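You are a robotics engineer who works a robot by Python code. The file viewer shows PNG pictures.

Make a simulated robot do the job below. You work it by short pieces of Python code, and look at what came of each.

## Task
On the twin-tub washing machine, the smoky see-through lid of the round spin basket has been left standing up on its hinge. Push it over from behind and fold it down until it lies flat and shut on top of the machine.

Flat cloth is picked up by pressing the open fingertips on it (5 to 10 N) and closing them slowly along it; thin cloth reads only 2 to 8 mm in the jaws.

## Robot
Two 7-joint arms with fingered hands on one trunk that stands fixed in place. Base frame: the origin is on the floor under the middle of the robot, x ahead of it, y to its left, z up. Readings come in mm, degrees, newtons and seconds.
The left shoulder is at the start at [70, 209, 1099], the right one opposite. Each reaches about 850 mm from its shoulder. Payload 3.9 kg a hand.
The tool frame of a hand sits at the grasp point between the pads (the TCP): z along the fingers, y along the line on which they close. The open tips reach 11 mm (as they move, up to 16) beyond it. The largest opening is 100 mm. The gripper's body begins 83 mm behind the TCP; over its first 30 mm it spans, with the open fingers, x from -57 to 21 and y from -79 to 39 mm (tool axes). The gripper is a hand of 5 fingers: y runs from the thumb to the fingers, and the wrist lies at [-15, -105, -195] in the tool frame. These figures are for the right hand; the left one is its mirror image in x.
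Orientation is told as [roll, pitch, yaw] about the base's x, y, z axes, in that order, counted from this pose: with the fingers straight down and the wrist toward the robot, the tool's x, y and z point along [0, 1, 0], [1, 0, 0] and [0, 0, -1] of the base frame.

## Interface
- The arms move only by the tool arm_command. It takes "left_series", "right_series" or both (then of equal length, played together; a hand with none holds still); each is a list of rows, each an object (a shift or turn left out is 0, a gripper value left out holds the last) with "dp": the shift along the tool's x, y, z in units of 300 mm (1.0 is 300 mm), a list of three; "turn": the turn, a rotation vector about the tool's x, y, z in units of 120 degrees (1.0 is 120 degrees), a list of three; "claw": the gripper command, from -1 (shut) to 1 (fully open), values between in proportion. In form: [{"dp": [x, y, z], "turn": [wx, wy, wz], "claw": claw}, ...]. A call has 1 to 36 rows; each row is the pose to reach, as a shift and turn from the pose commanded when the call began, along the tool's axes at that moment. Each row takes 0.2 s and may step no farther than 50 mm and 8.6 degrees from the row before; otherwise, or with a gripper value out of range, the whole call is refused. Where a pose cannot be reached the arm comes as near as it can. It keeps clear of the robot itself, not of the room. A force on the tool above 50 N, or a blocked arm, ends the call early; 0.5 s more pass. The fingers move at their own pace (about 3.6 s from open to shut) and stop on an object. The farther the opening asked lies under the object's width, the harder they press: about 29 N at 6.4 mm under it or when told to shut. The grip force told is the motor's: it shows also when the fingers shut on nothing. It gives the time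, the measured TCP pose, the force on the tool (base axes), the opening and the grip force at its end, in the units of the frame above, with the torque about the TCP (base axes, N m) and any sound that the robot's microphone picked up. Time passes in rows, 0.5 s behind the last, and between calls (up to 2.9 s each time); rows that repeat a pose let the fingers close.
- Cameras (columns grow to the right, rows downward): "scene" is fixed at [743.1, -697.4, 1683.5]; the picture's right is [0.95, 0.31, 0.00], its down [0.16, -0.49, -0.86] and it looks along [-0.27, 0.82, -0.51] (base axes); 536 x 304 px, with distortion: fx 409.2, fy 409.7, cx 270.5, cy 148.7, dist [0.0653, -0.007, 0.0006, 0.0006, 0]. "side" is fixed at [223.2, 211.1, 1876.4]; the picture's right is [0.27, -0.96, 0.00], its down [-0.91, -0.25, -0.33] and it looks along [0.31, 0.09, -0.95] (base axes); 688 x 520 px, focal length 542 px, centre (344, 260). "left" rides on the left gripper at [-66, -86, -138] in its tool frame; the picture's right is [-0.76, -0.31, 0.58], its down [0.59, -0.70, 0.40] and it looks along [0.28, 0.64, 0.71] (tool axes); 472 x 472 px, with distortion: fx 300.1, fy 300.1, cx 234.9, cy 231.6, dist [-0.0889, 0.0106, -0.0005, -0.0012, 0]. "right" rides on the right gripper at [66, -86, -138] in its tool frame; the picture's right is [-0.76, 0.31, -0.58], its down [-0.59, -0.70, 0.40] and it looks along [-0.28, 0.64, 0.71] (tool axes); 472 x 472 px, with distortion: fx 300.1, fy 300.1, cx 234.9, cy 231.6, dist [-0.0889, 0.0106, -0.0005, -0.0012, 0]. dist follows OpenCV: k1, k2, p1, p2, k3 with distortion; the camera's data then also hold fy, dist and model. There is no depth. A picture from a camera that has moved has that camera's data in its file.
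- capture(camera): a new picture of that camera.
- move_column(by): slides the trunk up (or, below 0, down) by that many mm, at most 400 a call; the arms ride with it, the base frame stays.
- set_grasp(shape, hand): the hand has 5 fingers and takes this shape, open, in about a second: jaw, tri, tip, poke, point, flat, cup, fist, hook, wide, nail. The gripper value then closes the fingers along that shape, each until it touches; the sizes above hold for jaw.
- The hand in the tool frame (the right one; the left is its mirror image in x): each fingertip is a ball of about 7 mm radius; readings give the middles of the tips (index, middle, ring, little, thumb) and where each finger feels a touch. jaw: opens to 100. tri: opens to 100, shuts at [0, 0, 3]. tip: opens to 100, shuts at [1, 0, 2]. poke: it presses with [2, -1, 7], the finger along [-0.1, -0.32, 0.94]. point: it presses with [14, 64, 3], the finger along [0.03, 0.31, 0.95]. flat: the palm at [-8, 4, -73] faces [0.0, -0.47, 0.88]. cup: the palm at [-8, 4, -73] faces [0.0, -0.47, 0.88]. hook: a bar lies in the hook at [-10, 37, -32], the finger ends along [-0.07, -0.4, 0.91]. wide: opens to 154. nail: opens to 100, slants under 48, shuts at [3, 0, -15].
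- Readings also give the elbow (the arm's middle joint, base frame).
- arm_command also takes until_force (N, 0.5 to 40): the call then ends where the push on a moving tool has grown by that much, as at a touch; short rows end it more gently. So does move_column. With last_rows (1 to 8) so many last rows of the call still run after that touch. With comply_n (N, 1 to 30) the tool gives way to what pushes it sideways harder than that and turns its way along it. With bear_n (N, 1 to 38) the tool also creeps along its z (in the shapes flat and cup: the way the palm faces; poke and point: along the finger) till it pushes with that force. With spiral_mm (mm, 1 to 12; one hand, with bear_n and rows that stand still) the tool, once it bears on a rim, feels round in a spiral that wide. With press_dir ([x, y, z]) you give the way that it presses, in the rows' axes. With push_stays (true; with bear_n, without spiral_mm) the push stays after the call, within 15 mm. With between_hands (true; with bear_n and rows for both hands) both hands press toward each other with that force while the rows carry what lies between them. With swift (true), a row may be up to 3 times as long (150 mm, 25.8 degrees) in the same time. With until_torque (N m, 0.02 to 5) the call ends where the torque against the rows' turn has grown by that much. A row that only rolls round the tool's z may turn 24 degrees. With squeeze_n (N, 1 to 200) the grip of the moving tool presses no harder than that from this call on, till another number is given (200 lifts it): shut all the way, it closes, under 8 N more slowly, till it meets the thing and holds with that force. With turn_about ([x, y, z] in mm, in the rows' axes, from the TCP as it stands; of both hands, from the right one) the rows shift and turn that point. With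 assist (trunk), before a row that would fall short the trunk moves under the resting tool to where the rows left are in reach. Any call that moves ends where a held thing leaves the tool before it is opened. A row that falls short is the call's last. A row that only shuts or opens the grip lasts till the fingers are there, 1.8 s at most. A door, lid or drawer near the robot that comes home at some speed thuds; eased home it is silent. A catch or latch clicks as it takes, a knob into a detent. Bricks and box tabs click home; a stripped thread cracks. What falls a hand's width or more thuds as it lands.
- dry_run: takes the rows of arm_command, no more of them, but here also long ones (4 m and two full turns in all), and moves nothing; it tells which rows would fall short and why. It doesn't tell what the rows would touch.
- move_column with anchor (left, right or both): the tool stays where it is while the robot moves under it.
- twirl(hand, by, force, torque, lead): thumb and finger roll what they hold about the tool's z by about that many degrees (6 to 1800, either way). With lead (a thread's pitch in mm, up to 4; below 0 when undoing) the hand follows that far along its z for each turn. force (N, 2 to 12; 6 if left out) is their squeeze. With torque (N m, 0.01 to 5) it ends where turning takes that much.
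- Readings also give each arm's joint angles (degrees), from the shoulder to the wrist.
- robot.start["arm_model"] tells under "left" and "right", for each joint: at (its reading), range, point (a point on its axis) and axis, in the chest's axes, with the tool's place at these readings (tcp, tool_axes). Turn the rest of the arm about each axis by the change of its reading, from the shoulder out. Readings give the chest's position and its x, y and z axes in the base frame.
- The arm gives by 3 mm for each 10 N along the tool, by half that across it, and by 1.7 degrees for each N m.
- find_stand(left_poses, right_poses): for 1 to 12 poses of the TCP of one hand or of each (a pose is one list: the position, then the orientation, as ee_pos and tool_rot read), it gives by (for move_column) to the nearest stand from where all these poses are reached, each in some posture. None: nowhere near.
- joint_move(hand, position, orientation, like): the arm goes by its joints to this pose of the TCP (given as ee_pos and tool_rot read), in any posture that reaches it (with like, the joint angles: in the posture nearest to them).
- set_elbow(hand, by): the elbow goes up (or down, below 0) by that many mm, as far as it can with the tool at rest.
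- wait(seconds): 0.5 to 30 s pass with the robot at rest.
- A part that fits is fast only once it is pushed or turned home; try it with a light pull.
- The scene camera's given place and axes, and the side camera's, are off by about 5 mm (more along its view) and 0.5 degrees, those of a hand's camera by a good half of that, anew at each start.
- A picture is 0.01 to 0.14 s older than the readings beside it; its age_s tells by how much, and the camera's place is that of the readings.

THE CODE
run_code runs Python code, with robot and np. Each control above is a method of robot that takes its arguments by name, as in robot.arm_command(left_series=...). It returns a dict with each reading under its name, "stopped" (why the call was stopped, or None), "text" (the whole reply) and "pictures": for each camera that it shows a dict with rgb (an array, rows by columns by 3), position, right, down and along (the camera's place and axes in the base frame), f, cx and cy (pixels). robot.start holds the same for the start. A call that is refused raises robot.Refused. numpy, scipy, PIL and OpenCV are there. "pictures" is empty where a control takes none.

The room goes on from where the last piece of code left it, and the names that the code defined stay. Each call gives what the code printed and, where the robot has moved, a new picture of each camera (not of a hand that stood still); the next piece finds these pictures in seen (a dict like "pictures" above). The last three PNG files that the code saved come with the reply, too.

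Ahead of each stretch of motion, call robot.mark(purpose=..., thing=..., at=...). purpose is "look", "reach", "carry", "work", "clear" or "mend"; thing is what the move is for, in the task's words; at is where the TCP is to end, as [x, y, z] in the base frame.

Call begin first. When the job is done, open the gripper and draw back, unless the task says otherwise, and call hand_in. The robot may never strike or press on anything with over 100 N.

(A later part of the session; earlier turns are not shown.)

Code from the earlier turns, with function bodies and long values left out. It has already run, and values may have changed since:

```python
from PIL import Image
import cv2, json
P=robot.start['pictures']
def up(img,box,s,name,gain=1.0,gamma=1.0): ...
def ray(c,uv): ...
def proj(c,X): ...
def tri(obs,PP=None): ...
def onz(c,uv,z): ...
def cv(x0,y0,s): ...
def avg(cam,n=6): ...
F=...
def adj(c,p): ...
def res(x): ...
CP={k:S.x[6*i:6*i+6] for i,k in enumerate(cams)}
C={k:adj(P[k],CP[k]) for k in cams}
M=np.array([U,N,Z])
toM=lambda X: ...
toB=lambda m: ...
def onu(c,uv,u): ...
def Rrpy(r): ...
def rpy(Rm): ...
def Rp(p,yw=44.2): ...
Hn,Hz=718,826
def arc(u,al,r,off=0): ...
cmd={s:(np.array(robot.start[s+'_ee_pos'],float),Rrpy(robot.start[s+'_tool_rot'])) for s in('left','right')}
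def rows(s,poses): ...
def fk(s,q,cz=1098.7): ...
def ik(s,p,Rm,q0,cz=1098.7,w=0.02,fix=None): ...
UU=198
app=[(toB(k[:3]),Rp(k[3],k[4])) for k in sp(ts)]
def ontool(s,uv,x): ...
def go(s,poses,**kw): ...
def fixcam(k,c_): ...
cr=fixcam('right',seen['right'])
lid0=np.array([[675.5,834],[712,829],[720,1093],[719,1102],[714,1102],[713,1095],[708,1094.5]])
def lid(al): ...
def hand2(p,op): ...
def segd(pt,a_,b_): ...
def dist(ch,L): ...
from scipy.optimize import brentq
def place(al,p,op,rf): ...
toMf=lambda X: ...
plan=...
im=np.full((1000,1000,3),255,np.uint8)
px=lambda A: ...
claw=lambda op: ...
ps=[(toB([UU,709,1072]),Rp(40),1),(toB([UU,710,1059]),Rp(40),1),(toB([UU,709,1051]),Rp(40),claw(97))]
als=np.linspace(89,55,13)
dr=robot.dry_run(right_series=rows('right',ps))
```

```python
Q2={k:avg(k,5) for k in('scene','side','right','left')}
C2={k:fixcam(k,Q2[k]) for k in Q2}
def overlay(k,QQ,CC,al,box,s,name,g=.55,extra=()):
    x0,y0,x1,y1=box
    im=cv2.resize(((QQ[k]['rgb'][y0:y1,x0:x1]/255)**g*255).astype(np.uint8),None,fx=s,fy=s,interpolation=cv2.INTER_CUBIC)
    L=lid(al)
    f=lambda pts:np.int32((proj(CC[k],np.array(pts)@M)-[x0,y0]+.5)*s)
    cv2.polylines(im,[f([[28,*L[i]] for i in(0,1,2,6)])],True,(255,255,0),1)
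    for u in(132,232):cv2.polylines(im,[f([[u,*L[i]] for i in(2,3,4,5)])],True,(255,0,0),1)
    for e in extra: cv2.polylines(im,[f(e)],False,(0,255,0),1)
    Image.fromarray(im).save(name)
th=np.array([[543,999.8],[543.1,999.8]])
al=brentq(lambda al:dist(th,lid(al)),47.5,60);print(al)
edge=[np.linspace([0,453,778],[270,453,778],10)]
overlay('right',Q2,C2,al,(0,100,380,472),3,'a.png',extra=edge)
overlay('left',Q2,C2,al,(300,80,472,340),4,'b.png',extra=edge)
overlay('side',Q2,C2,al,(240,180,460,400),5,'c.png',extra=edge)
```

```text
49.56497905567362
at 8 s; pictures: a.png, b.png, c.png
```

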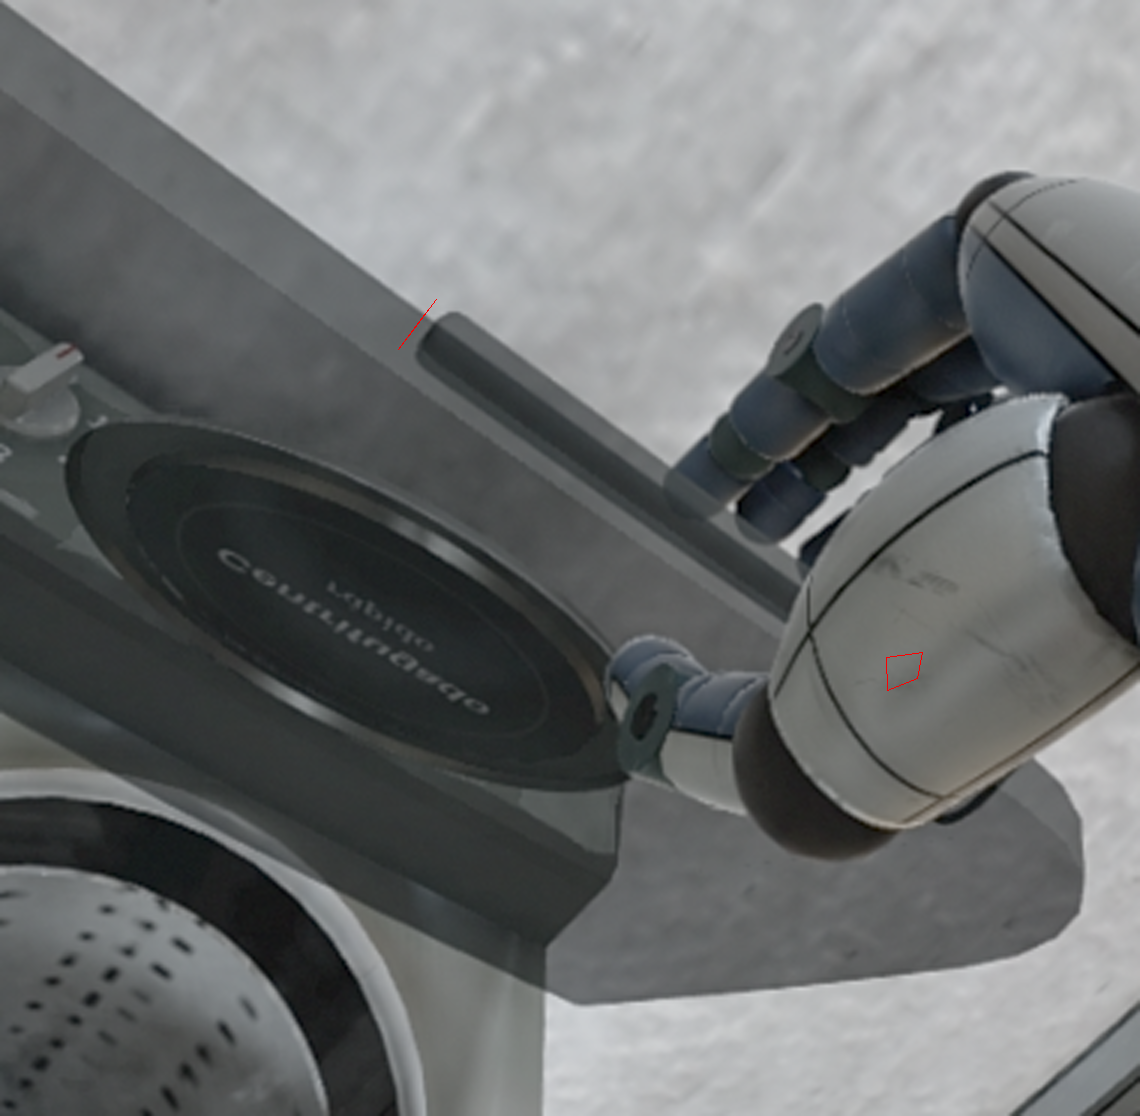

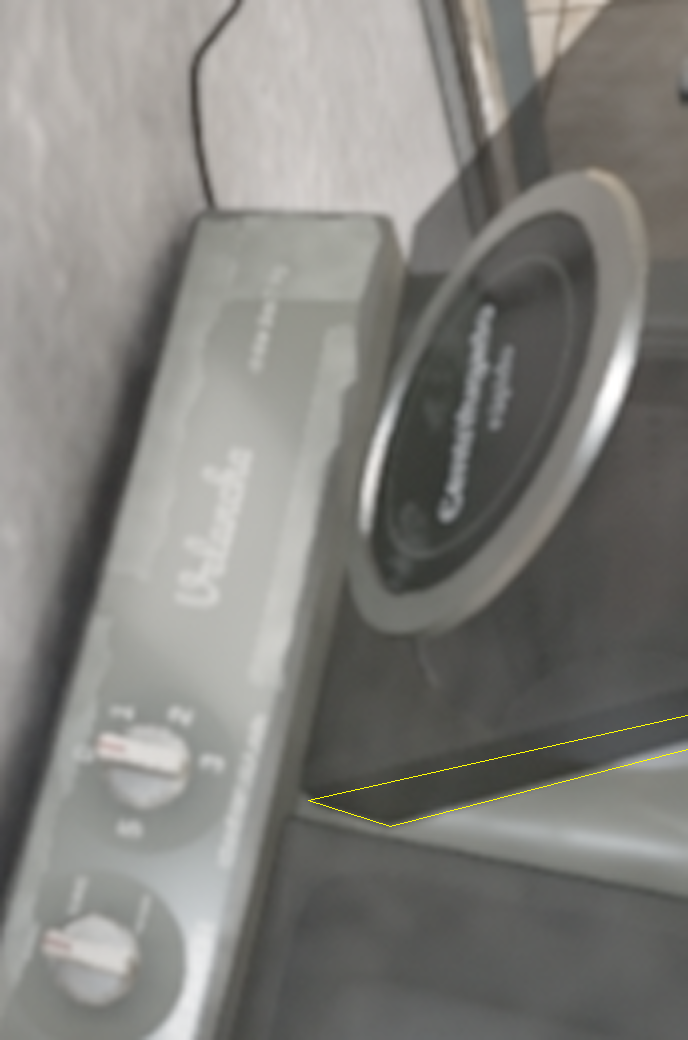

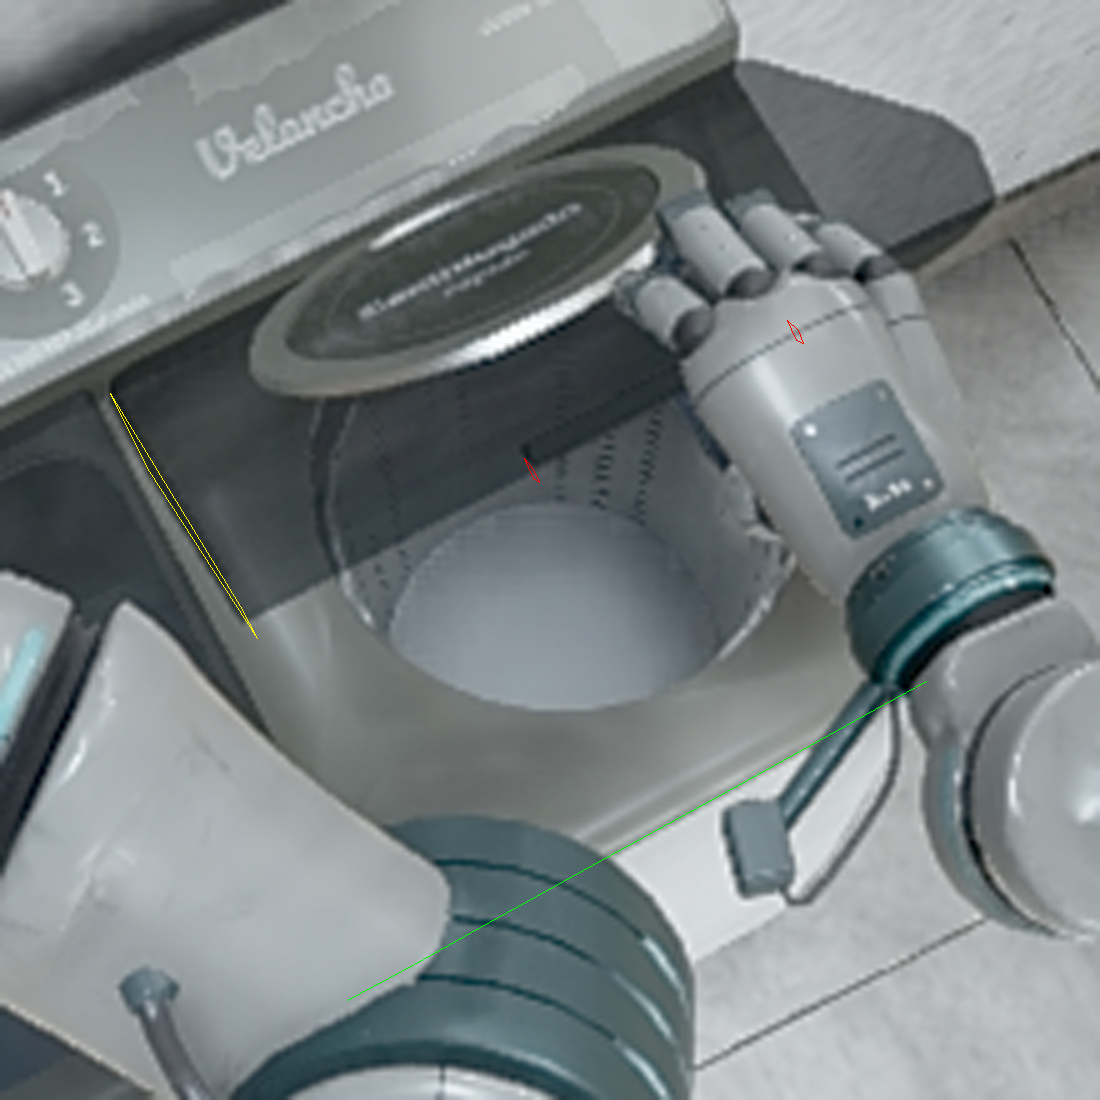

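```python
def show(r,s='right'):
    print('\n'.join(l for l in r['text'].split('\n') if not l.startswith(('left','chest a','trunk'))))
    p=np.array(r[s+'_ee_pos']);Rm=Rrpy(r[s+'_tool_rot'])
    print('TCP',toM(p),'tips',[toM(p+Rm@t).tolist() for t in r[s+'_fingertips']],'F',toM(r[s+'_contact_force']))
rr=robot.capture(camera='right');print(rr['text'])
if 'right_ee_pos' not in rr:
    rr=robot.wait(seconds=0.5)
show(rr)
e1=cv(0,100,3);e2=cv(300,80,4);e3=cv(240,180,5)
F2={'C':dict(right=e1(234,560),left=e2(451,512),side=e3(370,312)),
'o':dict(right=e1(474,706),left=e2(485,313),side=e3(572,209)),
'tabLtop':dict(right=e1(445,312),side=e3(527,463)),
'red':dict(right=e1(67,351),left=e2(113,745),side=e3(5,205))}
for n in F2:
    X,e=tri(F2[n],C2);print(n,toM(X),e)
```

```text
taken
time_s: 8.2
right_ee_pos: [543.5, 249.9, 1020.9]
right_tool_rot: [0.3, -39.9, 43.7]
right_contact_force: [-0.9, -0.7, 0.5]
right_mean force: [-0.91, -0.9, -0.86]
right_moment: [-0.01, 0.0, 0.01]
right_opening: 29.6
right_grip_force: 0.0
right_shape: jaw
right_fingertips: [[5.8, 22.6, 3.6], [-10.5, 23.0, 3.5], [-27.3, 23.7, 0.8], [-42.6, 22.5, -12.4], [0.2, -26.0, 3.4]]
right_touch: [-, -, -, -, [0.2, -19.0, 2.9]]
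right_joint angles: [103.2, 10.5, 78.6, 98.8, 7.0, 47.8, -101.0]
right_elbow: [350.7, -232.1, 1159.6]
chest position: [0.2, 0.9, 1098.3]
TCP [ 199.8  563.9 1020.9] tips [[194.1, 583.5, 1032.7], [210.4, 583.7, 1032.9], [227.2, 582.4, 1035.4], [242.5, 572.9, 1044.7], [199.4, 546.1, 1001.6]] F [-0.1 -1.1  0.5]
C [129.  660.7 907.4] {'right': [-0.9, -0.7], 'left': [-0.3, 0.3], 'side': [0.7, -0.1]}
o [216.7 660.1 908.6] {'right': [1.8, -0.8], 'left': [-0.1, 1.5], 'side': [0.5, 0.1]}
tabLtop [ 132.8  543.2 1034.9] {'right': [-2.8, -1.5], 'side': [0.7, -0.4]}
red [ 25.5 787.7 866.5] {'right': [0.6, -0.1], 'left': [-0.2, 0.5], 'side': [0.3, 0.2]}
at 8 s; pictures: scene, right, side
```

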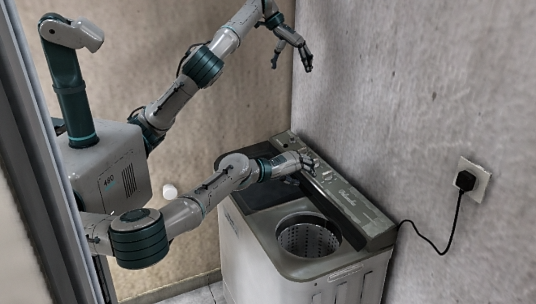

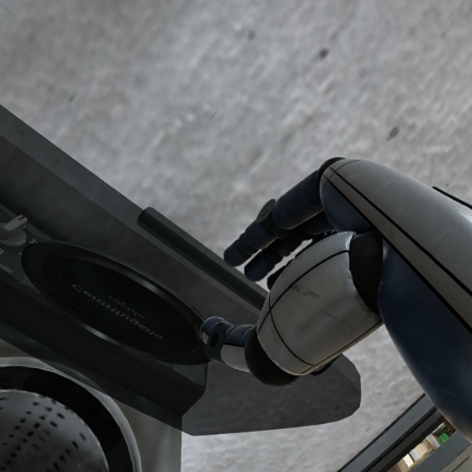

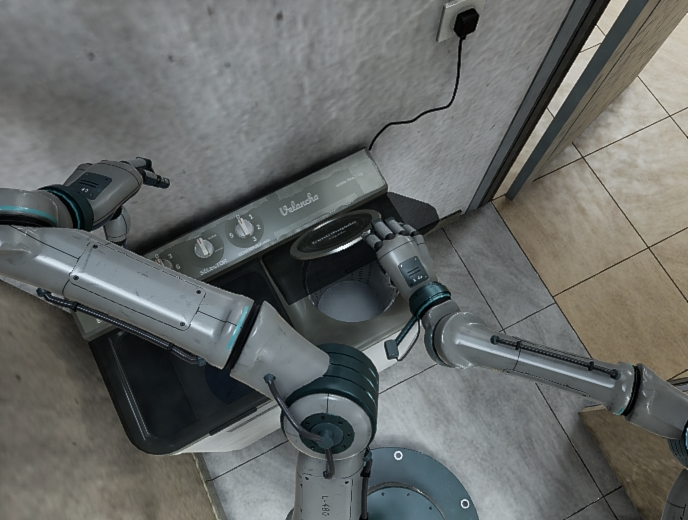

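```python
TH=np.array([0,-26.0,3.4])
def thumbpose(n,z,p,u=UU): return (toB([u,n,z])-Rp(p)@TH,Rp(p))
t0=toMf(cmd['right'][0]+cmd['right'][1]@TH)[1:]-[719,824]
a0=np.degrees(np.arctan2(t0[1],-t0[0]));R_0=np.linalg.norm(t0);print(a0,R_0)
ps=[]
for t in np.linspace(0,1,15)[1:]:
    s_=.35*t+.65*(3*t*t-2*t**3);an=np.radians(a0*(1-s_));Rr=R_0+(255-R_0)*s_
    ps.append(thumbpose(719-Rr*np.cos(an),824+Rr*np.sin(an),40+18*s_))
fin=[thumbpose(455,795,56),thumbpose(443,780,55),thumbpose(438,760,54)]
dr=robot.dry_run(right_series=rows('right',ps+fin));print(dr['text'])
if 'every row' in dr['text']:
    robot.mark(purpose='work',thing='lid of the spin basket',at=ps[-1][0].round().tolist())
    r=go('right',ps)
```

```text
45.768303786379455 246.73861185901404
every row is in reach
right fingertips at the last pose, as now bent (base frame): [[469.0, 187.0, 799.0], [481.0, 175.0, 799.0], [490.0, 162.0, 801.0], [493.0, 144.0, 809.0], [452.0, 162.0, 760.0]]
time_s: 11.4
left_ee_pos: [424.1, 536.6, 1228.3]
left_tool_rot: [-0.1, 0.1, 0.0]
left_contact_force: [-0.3, 0.6, -1.1]
left_moment: [-0.01, 0.0, -0.01]
left_opening: 99.7
left_grip_force: 0.0
left_shape: jaw
left_fingertips: [[-6.2, 55.7, 0.1], [11.4, 56.6, 3.6], [27.4, 58.7, 0.4], [42.8, 53.8, -20.3], [0.1, -58.0, 2.5]]
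left_joint angles: [137.3, -0.2, -96.1, 75.0, -140.5, 122.0, 62.0]
left_elbow: [260.3, 239.0, 1315.1]
right_ee_pos: [479.3, 188.2, 846.7]
right_tool_rot: [-0.2, -57.8, 44.0]
right_contact_force: [-0.1, -1.6, -1.8]
right_moment: [0.02, -0.01, -0.04]
right_opening: 31.0
right_grip_force: 0.0
right_shape: jaw
right_fingertips: [[5.8, 22.6, 3.6], [-10.5, 23.0, 3.5], [-27.3, 23.7, 0.8], [-42.6, 22.5, -12.4], [0.6, -23.5, 3.4]]
right_touch: [-, -, -, -, [-0.1, -17.9, 1.1]]
right_joint angles: [70.7, 20.9, 67.5, 106.7, -67.1, 65.9, -78.6]
right_elbow: [329.6, -285.1, 994.3]
right joints allow a turn about the tool's z of: [160.0, -130.0]
trunk travel left (down, up): [-741.0, 99.0]
chest position: [-0.3, 1.1, 1100.2]
chest axes: [[1.0, 0.0, -0.0001], [0.0, 1.0, -0.0001], [0.0001, 0.0001, 1.0]]
TCP [199.2 474.8 846.7] tips [[193.5, 489.9, 863.9], [209.8, 490.0, 864.3], [226.6, 488.0, 866.4], [241.8, 476.0, 872.4], [198.6, 465.2, 825.0]] F [ 1.1 -1.2 -1.8]
at 11 s; pictures: scene, right, side
```

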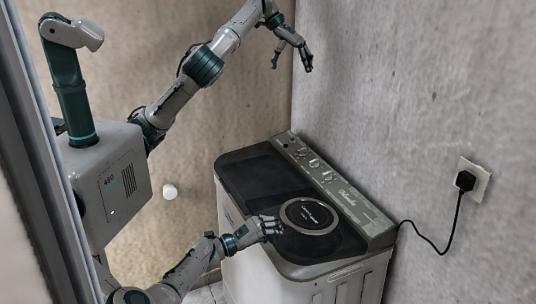

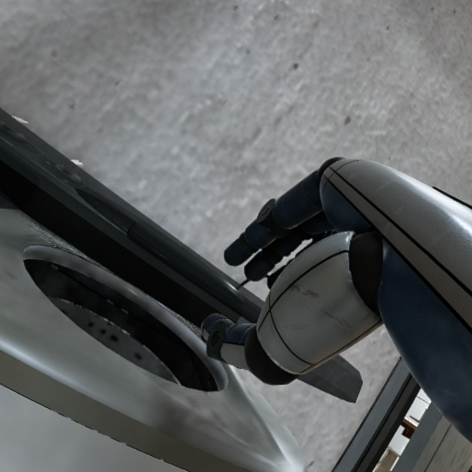

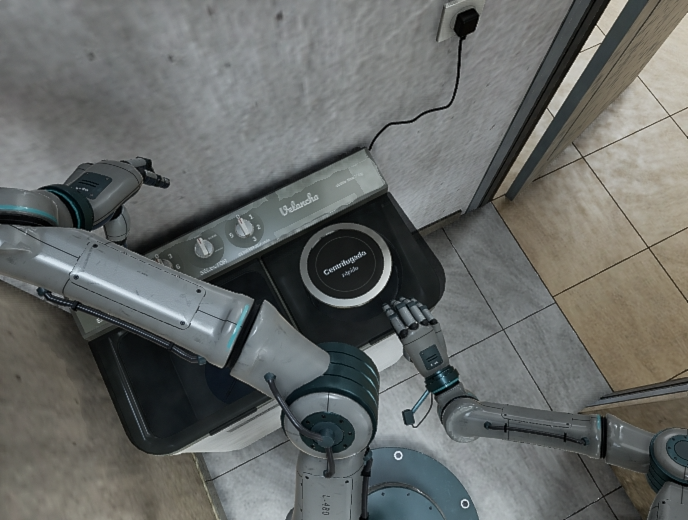

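```python
Q3={k:avg(k,5) for k in('scene','side','right')}
C3={k:fixcam(k,Q3[k]) for k in Q3}
print(toM(C3['right']['position']))
th=np.array([[465.2,825],[465.3,825]])
al=brentq(lambda al:dist(th,lid(al)),2.5,12);print(al,lid(al))
edges=[np.linspace([100,453,z],[270,453,z],10) for z in(781,771)]
overlay('right',Q3,C3,al,(0,130,380,472),3,'a.png',extra=edges)
overlay('side',Q3,C3,al,(340,270,460,380),8,'b.png',extra=edges)
overlay('scene',Q3,C3,al,(220,185,330,295),9,'c.png',extra=edges)
```

```text
[131.7 315.7 845.5]
4.227220880901869 [[706.9 784.2]
 [714.6 820.2]
 [451.9 847.7]
 [442.8 847.3]
 [442.5 842.4]
 [449.4 840.8]
 [449.5 835.8]]
at 11 s; pictures: a.png, b.png, c.png
```

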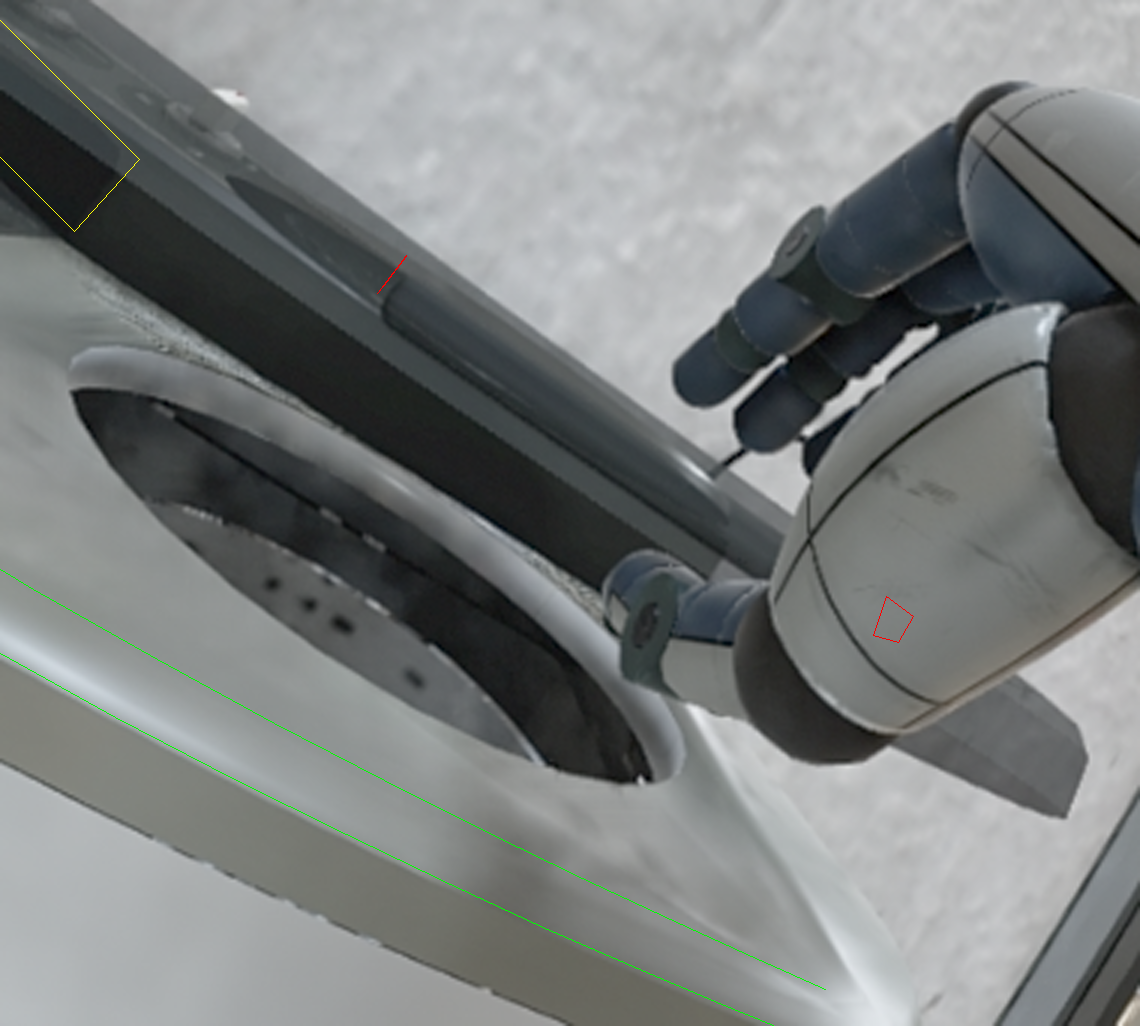

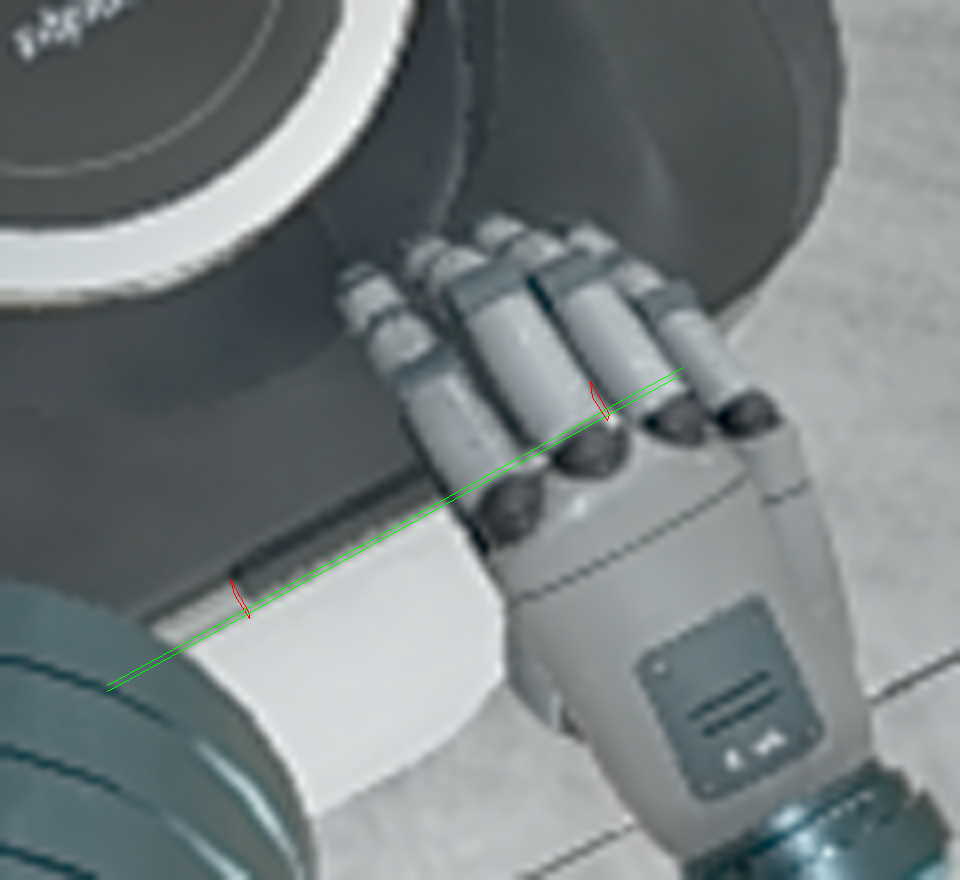

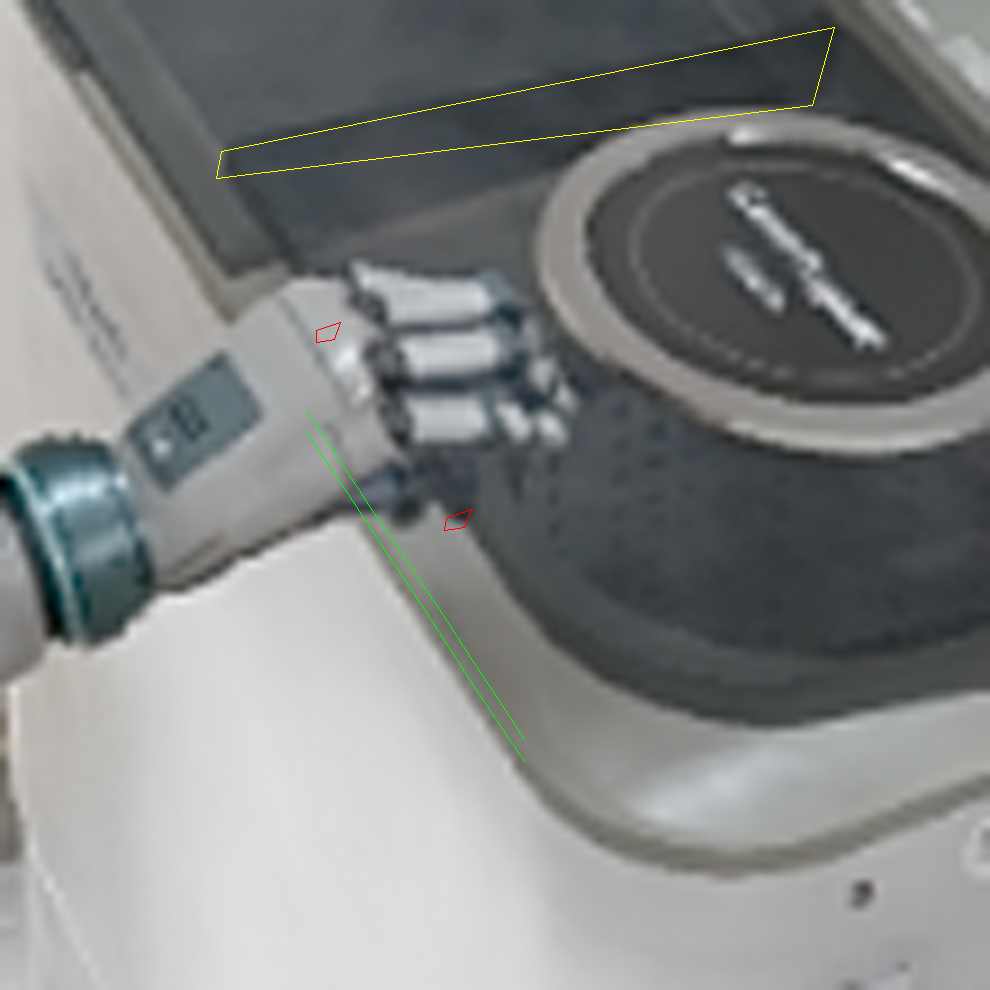

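```python
TH=np.array([0,-24.0,3.4])
path=[(463,815),(460,805),(456,796),(451,789),(447,783),(446,777),(445,771),(443,765),(442,759),(442,754)]
ps=[thumbpose(n,z,p) for (n,z),p in zip(path,np.linspace(58,55,len(path)))]
robot.mark(purpose='work',thing='lid of the spin basket',at=ps[-2][0].round().tolist())
r=go('right',ps,until_force=6)
```

```text
time_s: 15.1
left_ee_pos: [423.5, 536.4, 1228.6]
left_tool_rot: [-0.1, 0.1, 0.0]
left_contact_force: [-0.2, 0.3, 0.2]
left_moment: [0.03, -0.02, 0.0]
left_opening: 99.7
left_grip_force: 0.1
left_shape: jaw
left_fingertips: [[-6.2, 55.7, 0.1], [11.4, 56.6, 3.6], [27.4, 58.7, 0.4], [42.8, 53.8, -20.3], [0.1, -58.0, 2.5]]
left_joint angles: [137.3, -0.2, -96.1, 75.0, -140.5, 122.0, 62.0]
left_elbow: [260.3, 239.0, 1315.1]
right_ee_pos: [462.6, 173.6, 784.0]
right_tool_rot: [0.0, -55.7, 43.8]
right_contact_force: [-0.7, 0.7, 3.6]
right_moment: [0.04, -0.04, 0.05]
right_opening: 33.3
right_grip_force: 0.1
right_shape: jaw
right_fingertips: [[5.8, 22.6, 3.6], [-10.5, 23.0, 3.5], [-27.6, 24.0, 1.1], [-42.6, 22.5, -12.4], [0.6, -23.5, 3.4]]
right_touch: [[5.8, 19.8, 7.4], [-11.0, 19.1, 8.8], -, -, -]
right_joint angles: [65.3, 20.9, 63.4, 102.5, -74.3, 67.4, -74.7]
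right_elbow: [318.8, -287.0, 970.6]
right joints allow a turn about the tool's z of: [170.0, -130.0]
trunk travel left (down, up): [-741.0, 99.0]
chest position: [-0.8, 0.9, 1100.2]
chest axes: [[1.0, 0.0001, 0.0004], [-0.0001, 1.0, 0.0001], [-0.0004, -0.0001, 1.0]]
heard: thud
stopped in row 10 (right hand): the force on the tool changed by as much as was asked; the commanded pose now lies on the row's line, as far along as the tool got
TCP [198.1 452.7 784. ] tips [[192.4, 468.4, 800.6], [208.7, 468.4, 801.0], [225.8, 466.9, 803.2], [240.7, 454.8, 809.6], [197.4, 442.2, 762.7]] F [-1.  -0.   3.6]
at 15 s; pictures: scene, right, side
```

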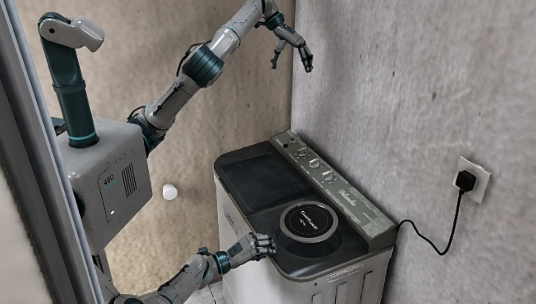

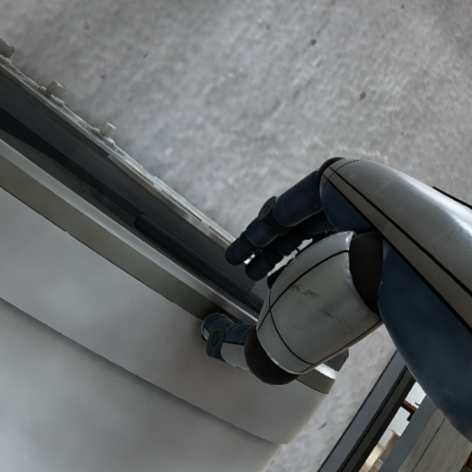

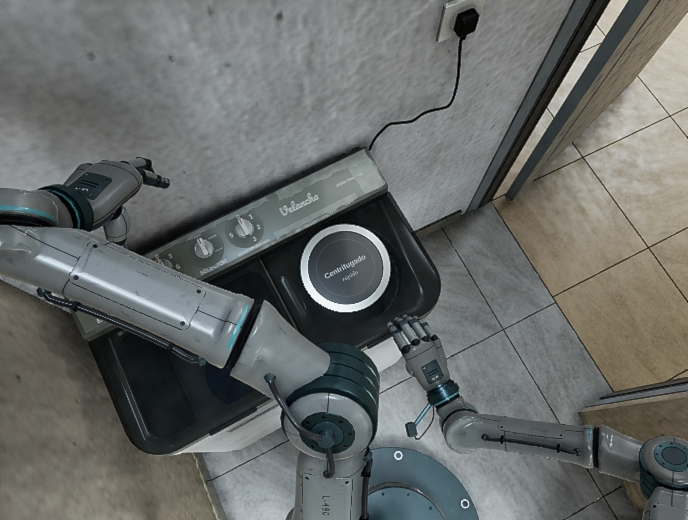

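```python
path=[(198,449,788),(198,441,792),(199,429,798),(201,416,808),(203,404,822),(206,395,840),(209,388,860),(212,384,879),(214,381,893),(215,380,900)]
ps=[(toB(q),Rp(p),claw(min(100,40+8*i))) for i,(q,p) in enumerate(zip(path,np.linspace(55.5,48,10)))]
dr=robot.dry_run(right_series=rows('right',ps));print(dr['text'])
if 'every row' in dr['text']:
    robot.mark(purpose='clear',thing='lid of the spin basket',at=ps[-1][0].round().tolist())
    r=go('right',ps,squeeze_n=200)
Q4={k:avg(k,5) for k in('scene','side','right','left')}
up(Q4['scene']['rgb'],(205,120,410,300),5,'a.png',gamma=.55)
up(Q4['right']['rgb'],(0,60,400,472),3,'b.png',gamma=.55)
up(Q4['left']['rgb'],(242,100,472,472),3,'c.png',gamma=.65)
```

```text
every row is in reach
right fingertips at the last pose, as now bent (base frame): [[432.0, 128.0, 914.0], [444.0, 115.0, 914.0], [454.0, 103.0, 917.0], [457.0, 85.0, 925.0], [413.0, 101.0, 880.0]]
time_s: 17.6
left_ee_pos: [423.9, 536.6, 1228.5]
left_tool_rot: [-0.1, 0.1, 0.0]
left_contact_force: [0.5, 0.8, 0.3]
left_moment: [-0.01, 0.01, 0.01]
left_opening: 99.7
left_grip_force: 0.0
left_shape: jaw
left_fingertips: [[-6.2, 55.7, 0.1], [11.4, 56.6, 3.6], [27.4, 58.7, 0.4], [42.8, 53.8, -20.3], [0.1, -58.0, 2.5]]
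left_joint angles: [137.3, -0.2, -96.1, 74.9, -140.6, 122.0, 62.0]
left_elbow: [261.5, 236.5, 1314.8]
right_ee_pos: [421.7, 111.0, 900.6]
right_tool_rot: [0.1, -47.6, 44.3]
right_contact_force: [-0.2, 0.3, 0.3]
right_moment: [0.0, -0.01, 0.0]
right_opening: 99.5
right_grip_force: 0.1
right_shape: jaw
right_fingertips: [[5.8, 56.0, 0.0], [-10.7, 57.8, 4.2], [-27.9, 58.4, -0.9], [-43.7, 53.1, -20.8], [-0.2, -58.4, 3.8]]
right_joint angles: [84.8, 38.8, 64.5, 134.5, -46.9, 65.4, -90.7]
right_elbow: [308.5, -364.9, 1065.1]
right joints allow a turn about the tool's z of: [220.0, -300.0]
trunk travel left (down, up): [-741.0, 99.0]
chest position: [-0.4, 1.0, 1099.7]
chest axes: [[1.0, 0.0, 0.0], [0.0, 1.0, 0.0], [0.0, 0.0, 1.0]]
TCP [214.4 379.7 900.6] tips [[208.6, 417.4, 942.0], [225.0, 421.8, 940.4], [242.3, 418.5, 944.3], [258.1, 400.3, 953.8], [214.7, 343.1, 854.9]] F [-0.4  0.1  0.3]
at 18 s; pictures: scene, right, side, a.png, b.png, c.png
```

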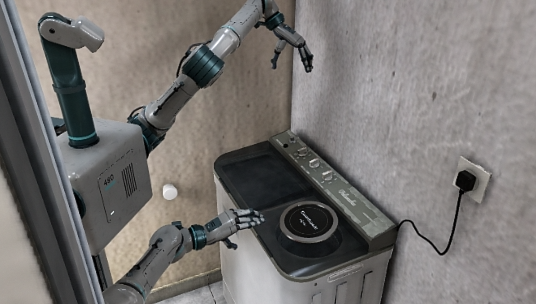

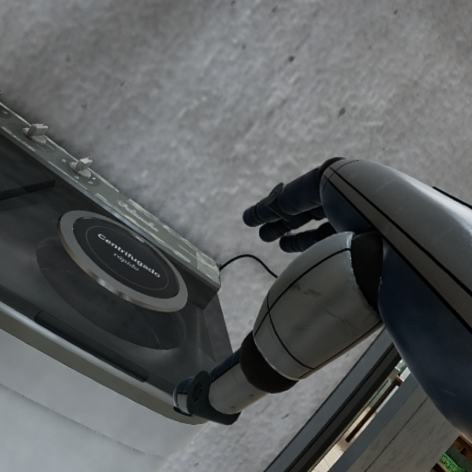

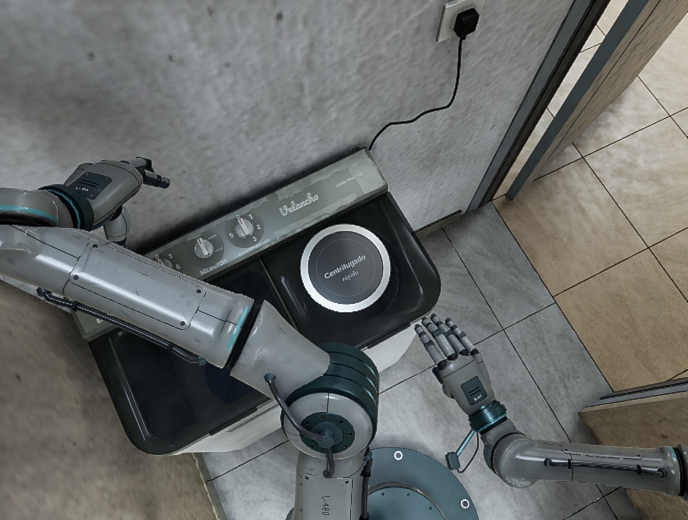

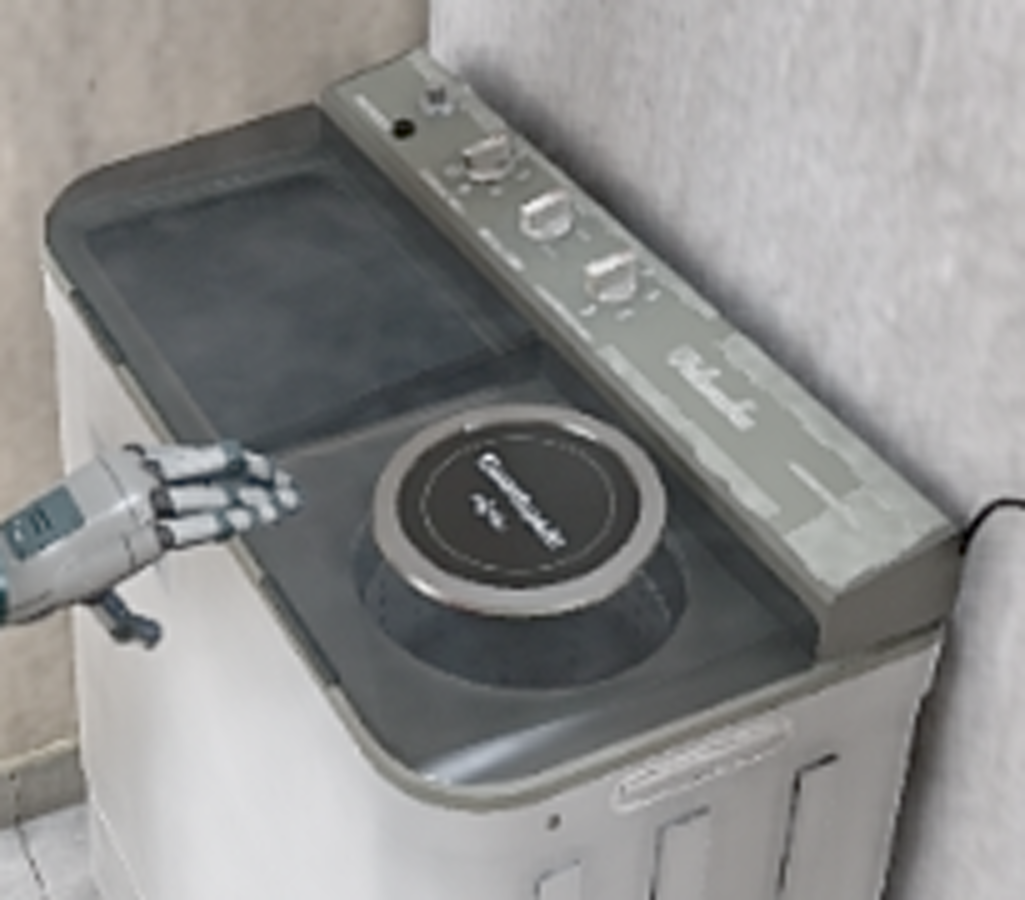

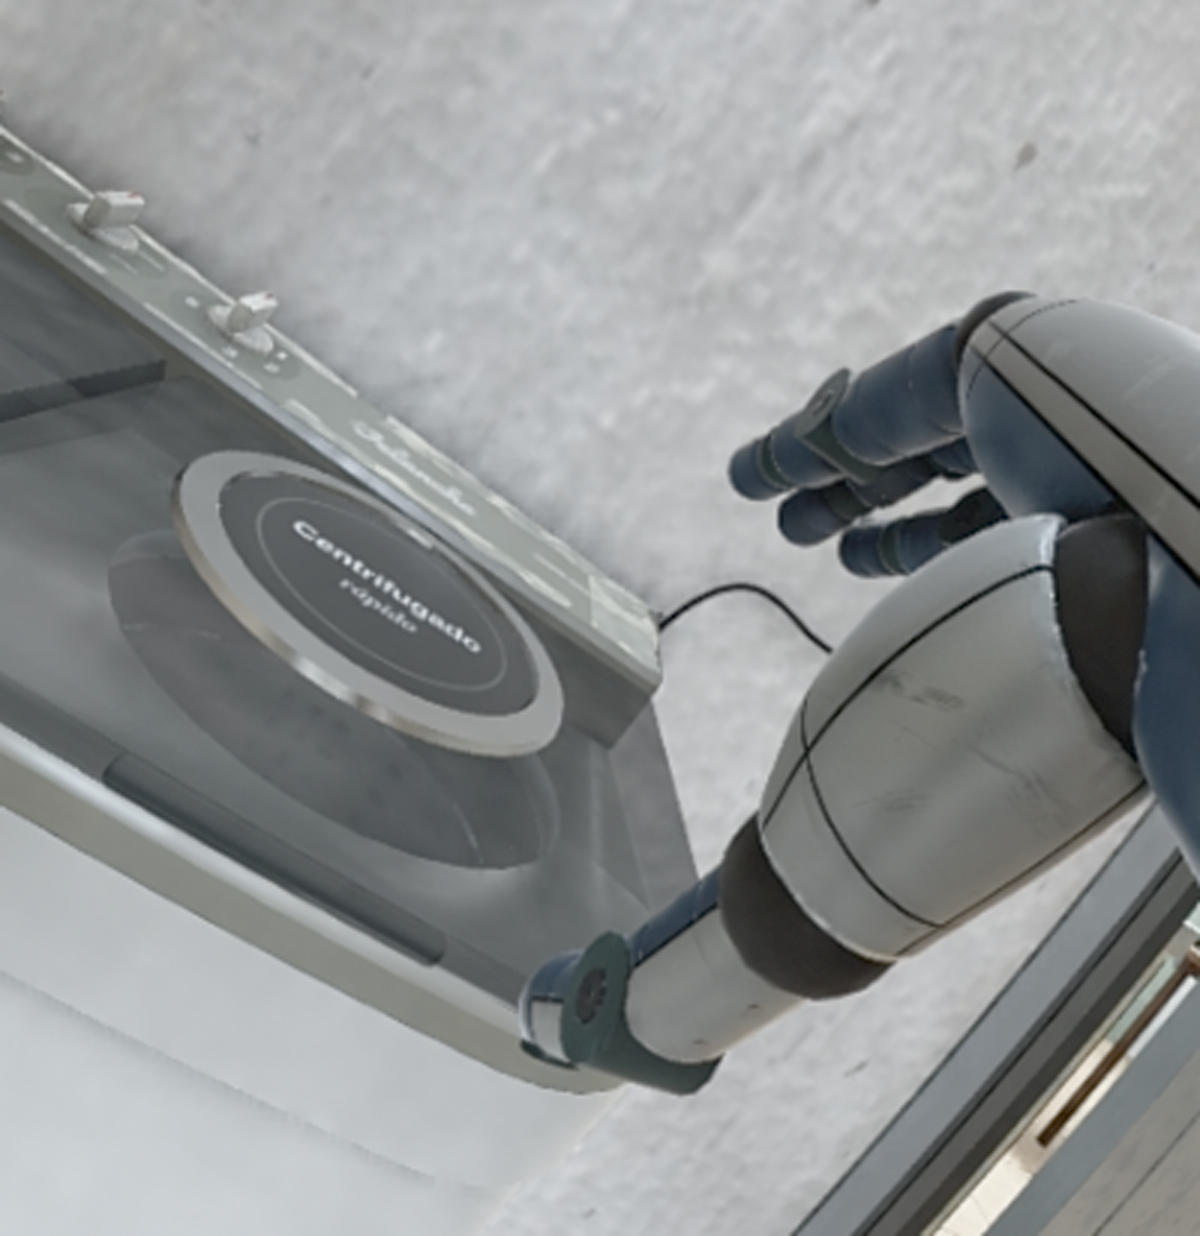

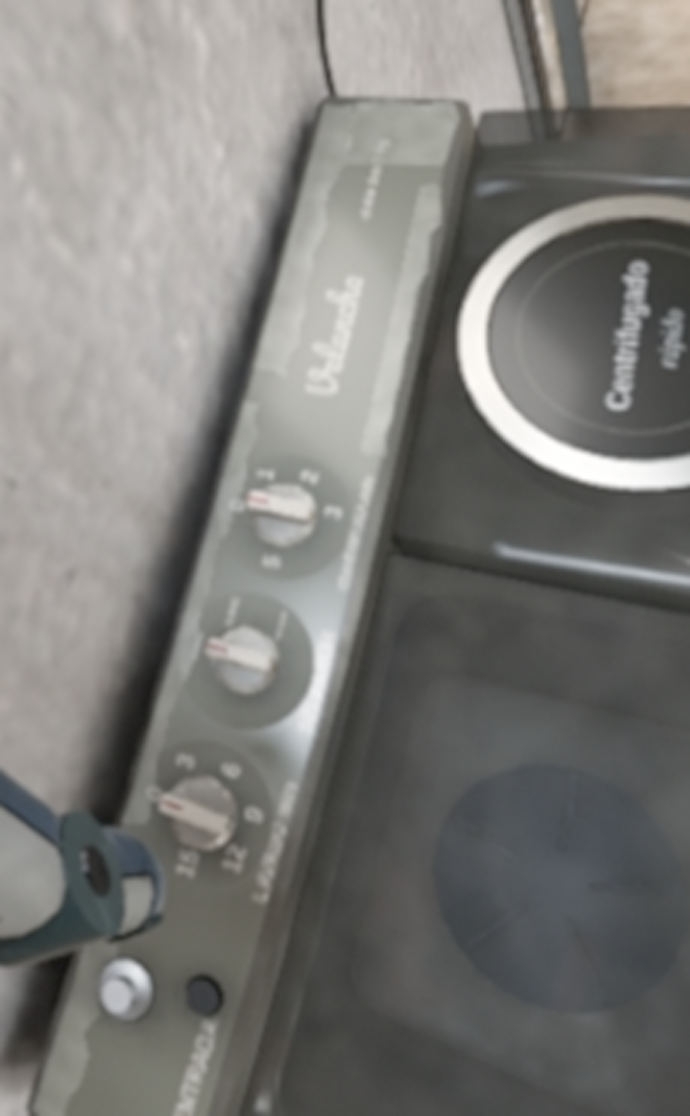

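Request:
hand_in()

```text
Handed in.
```

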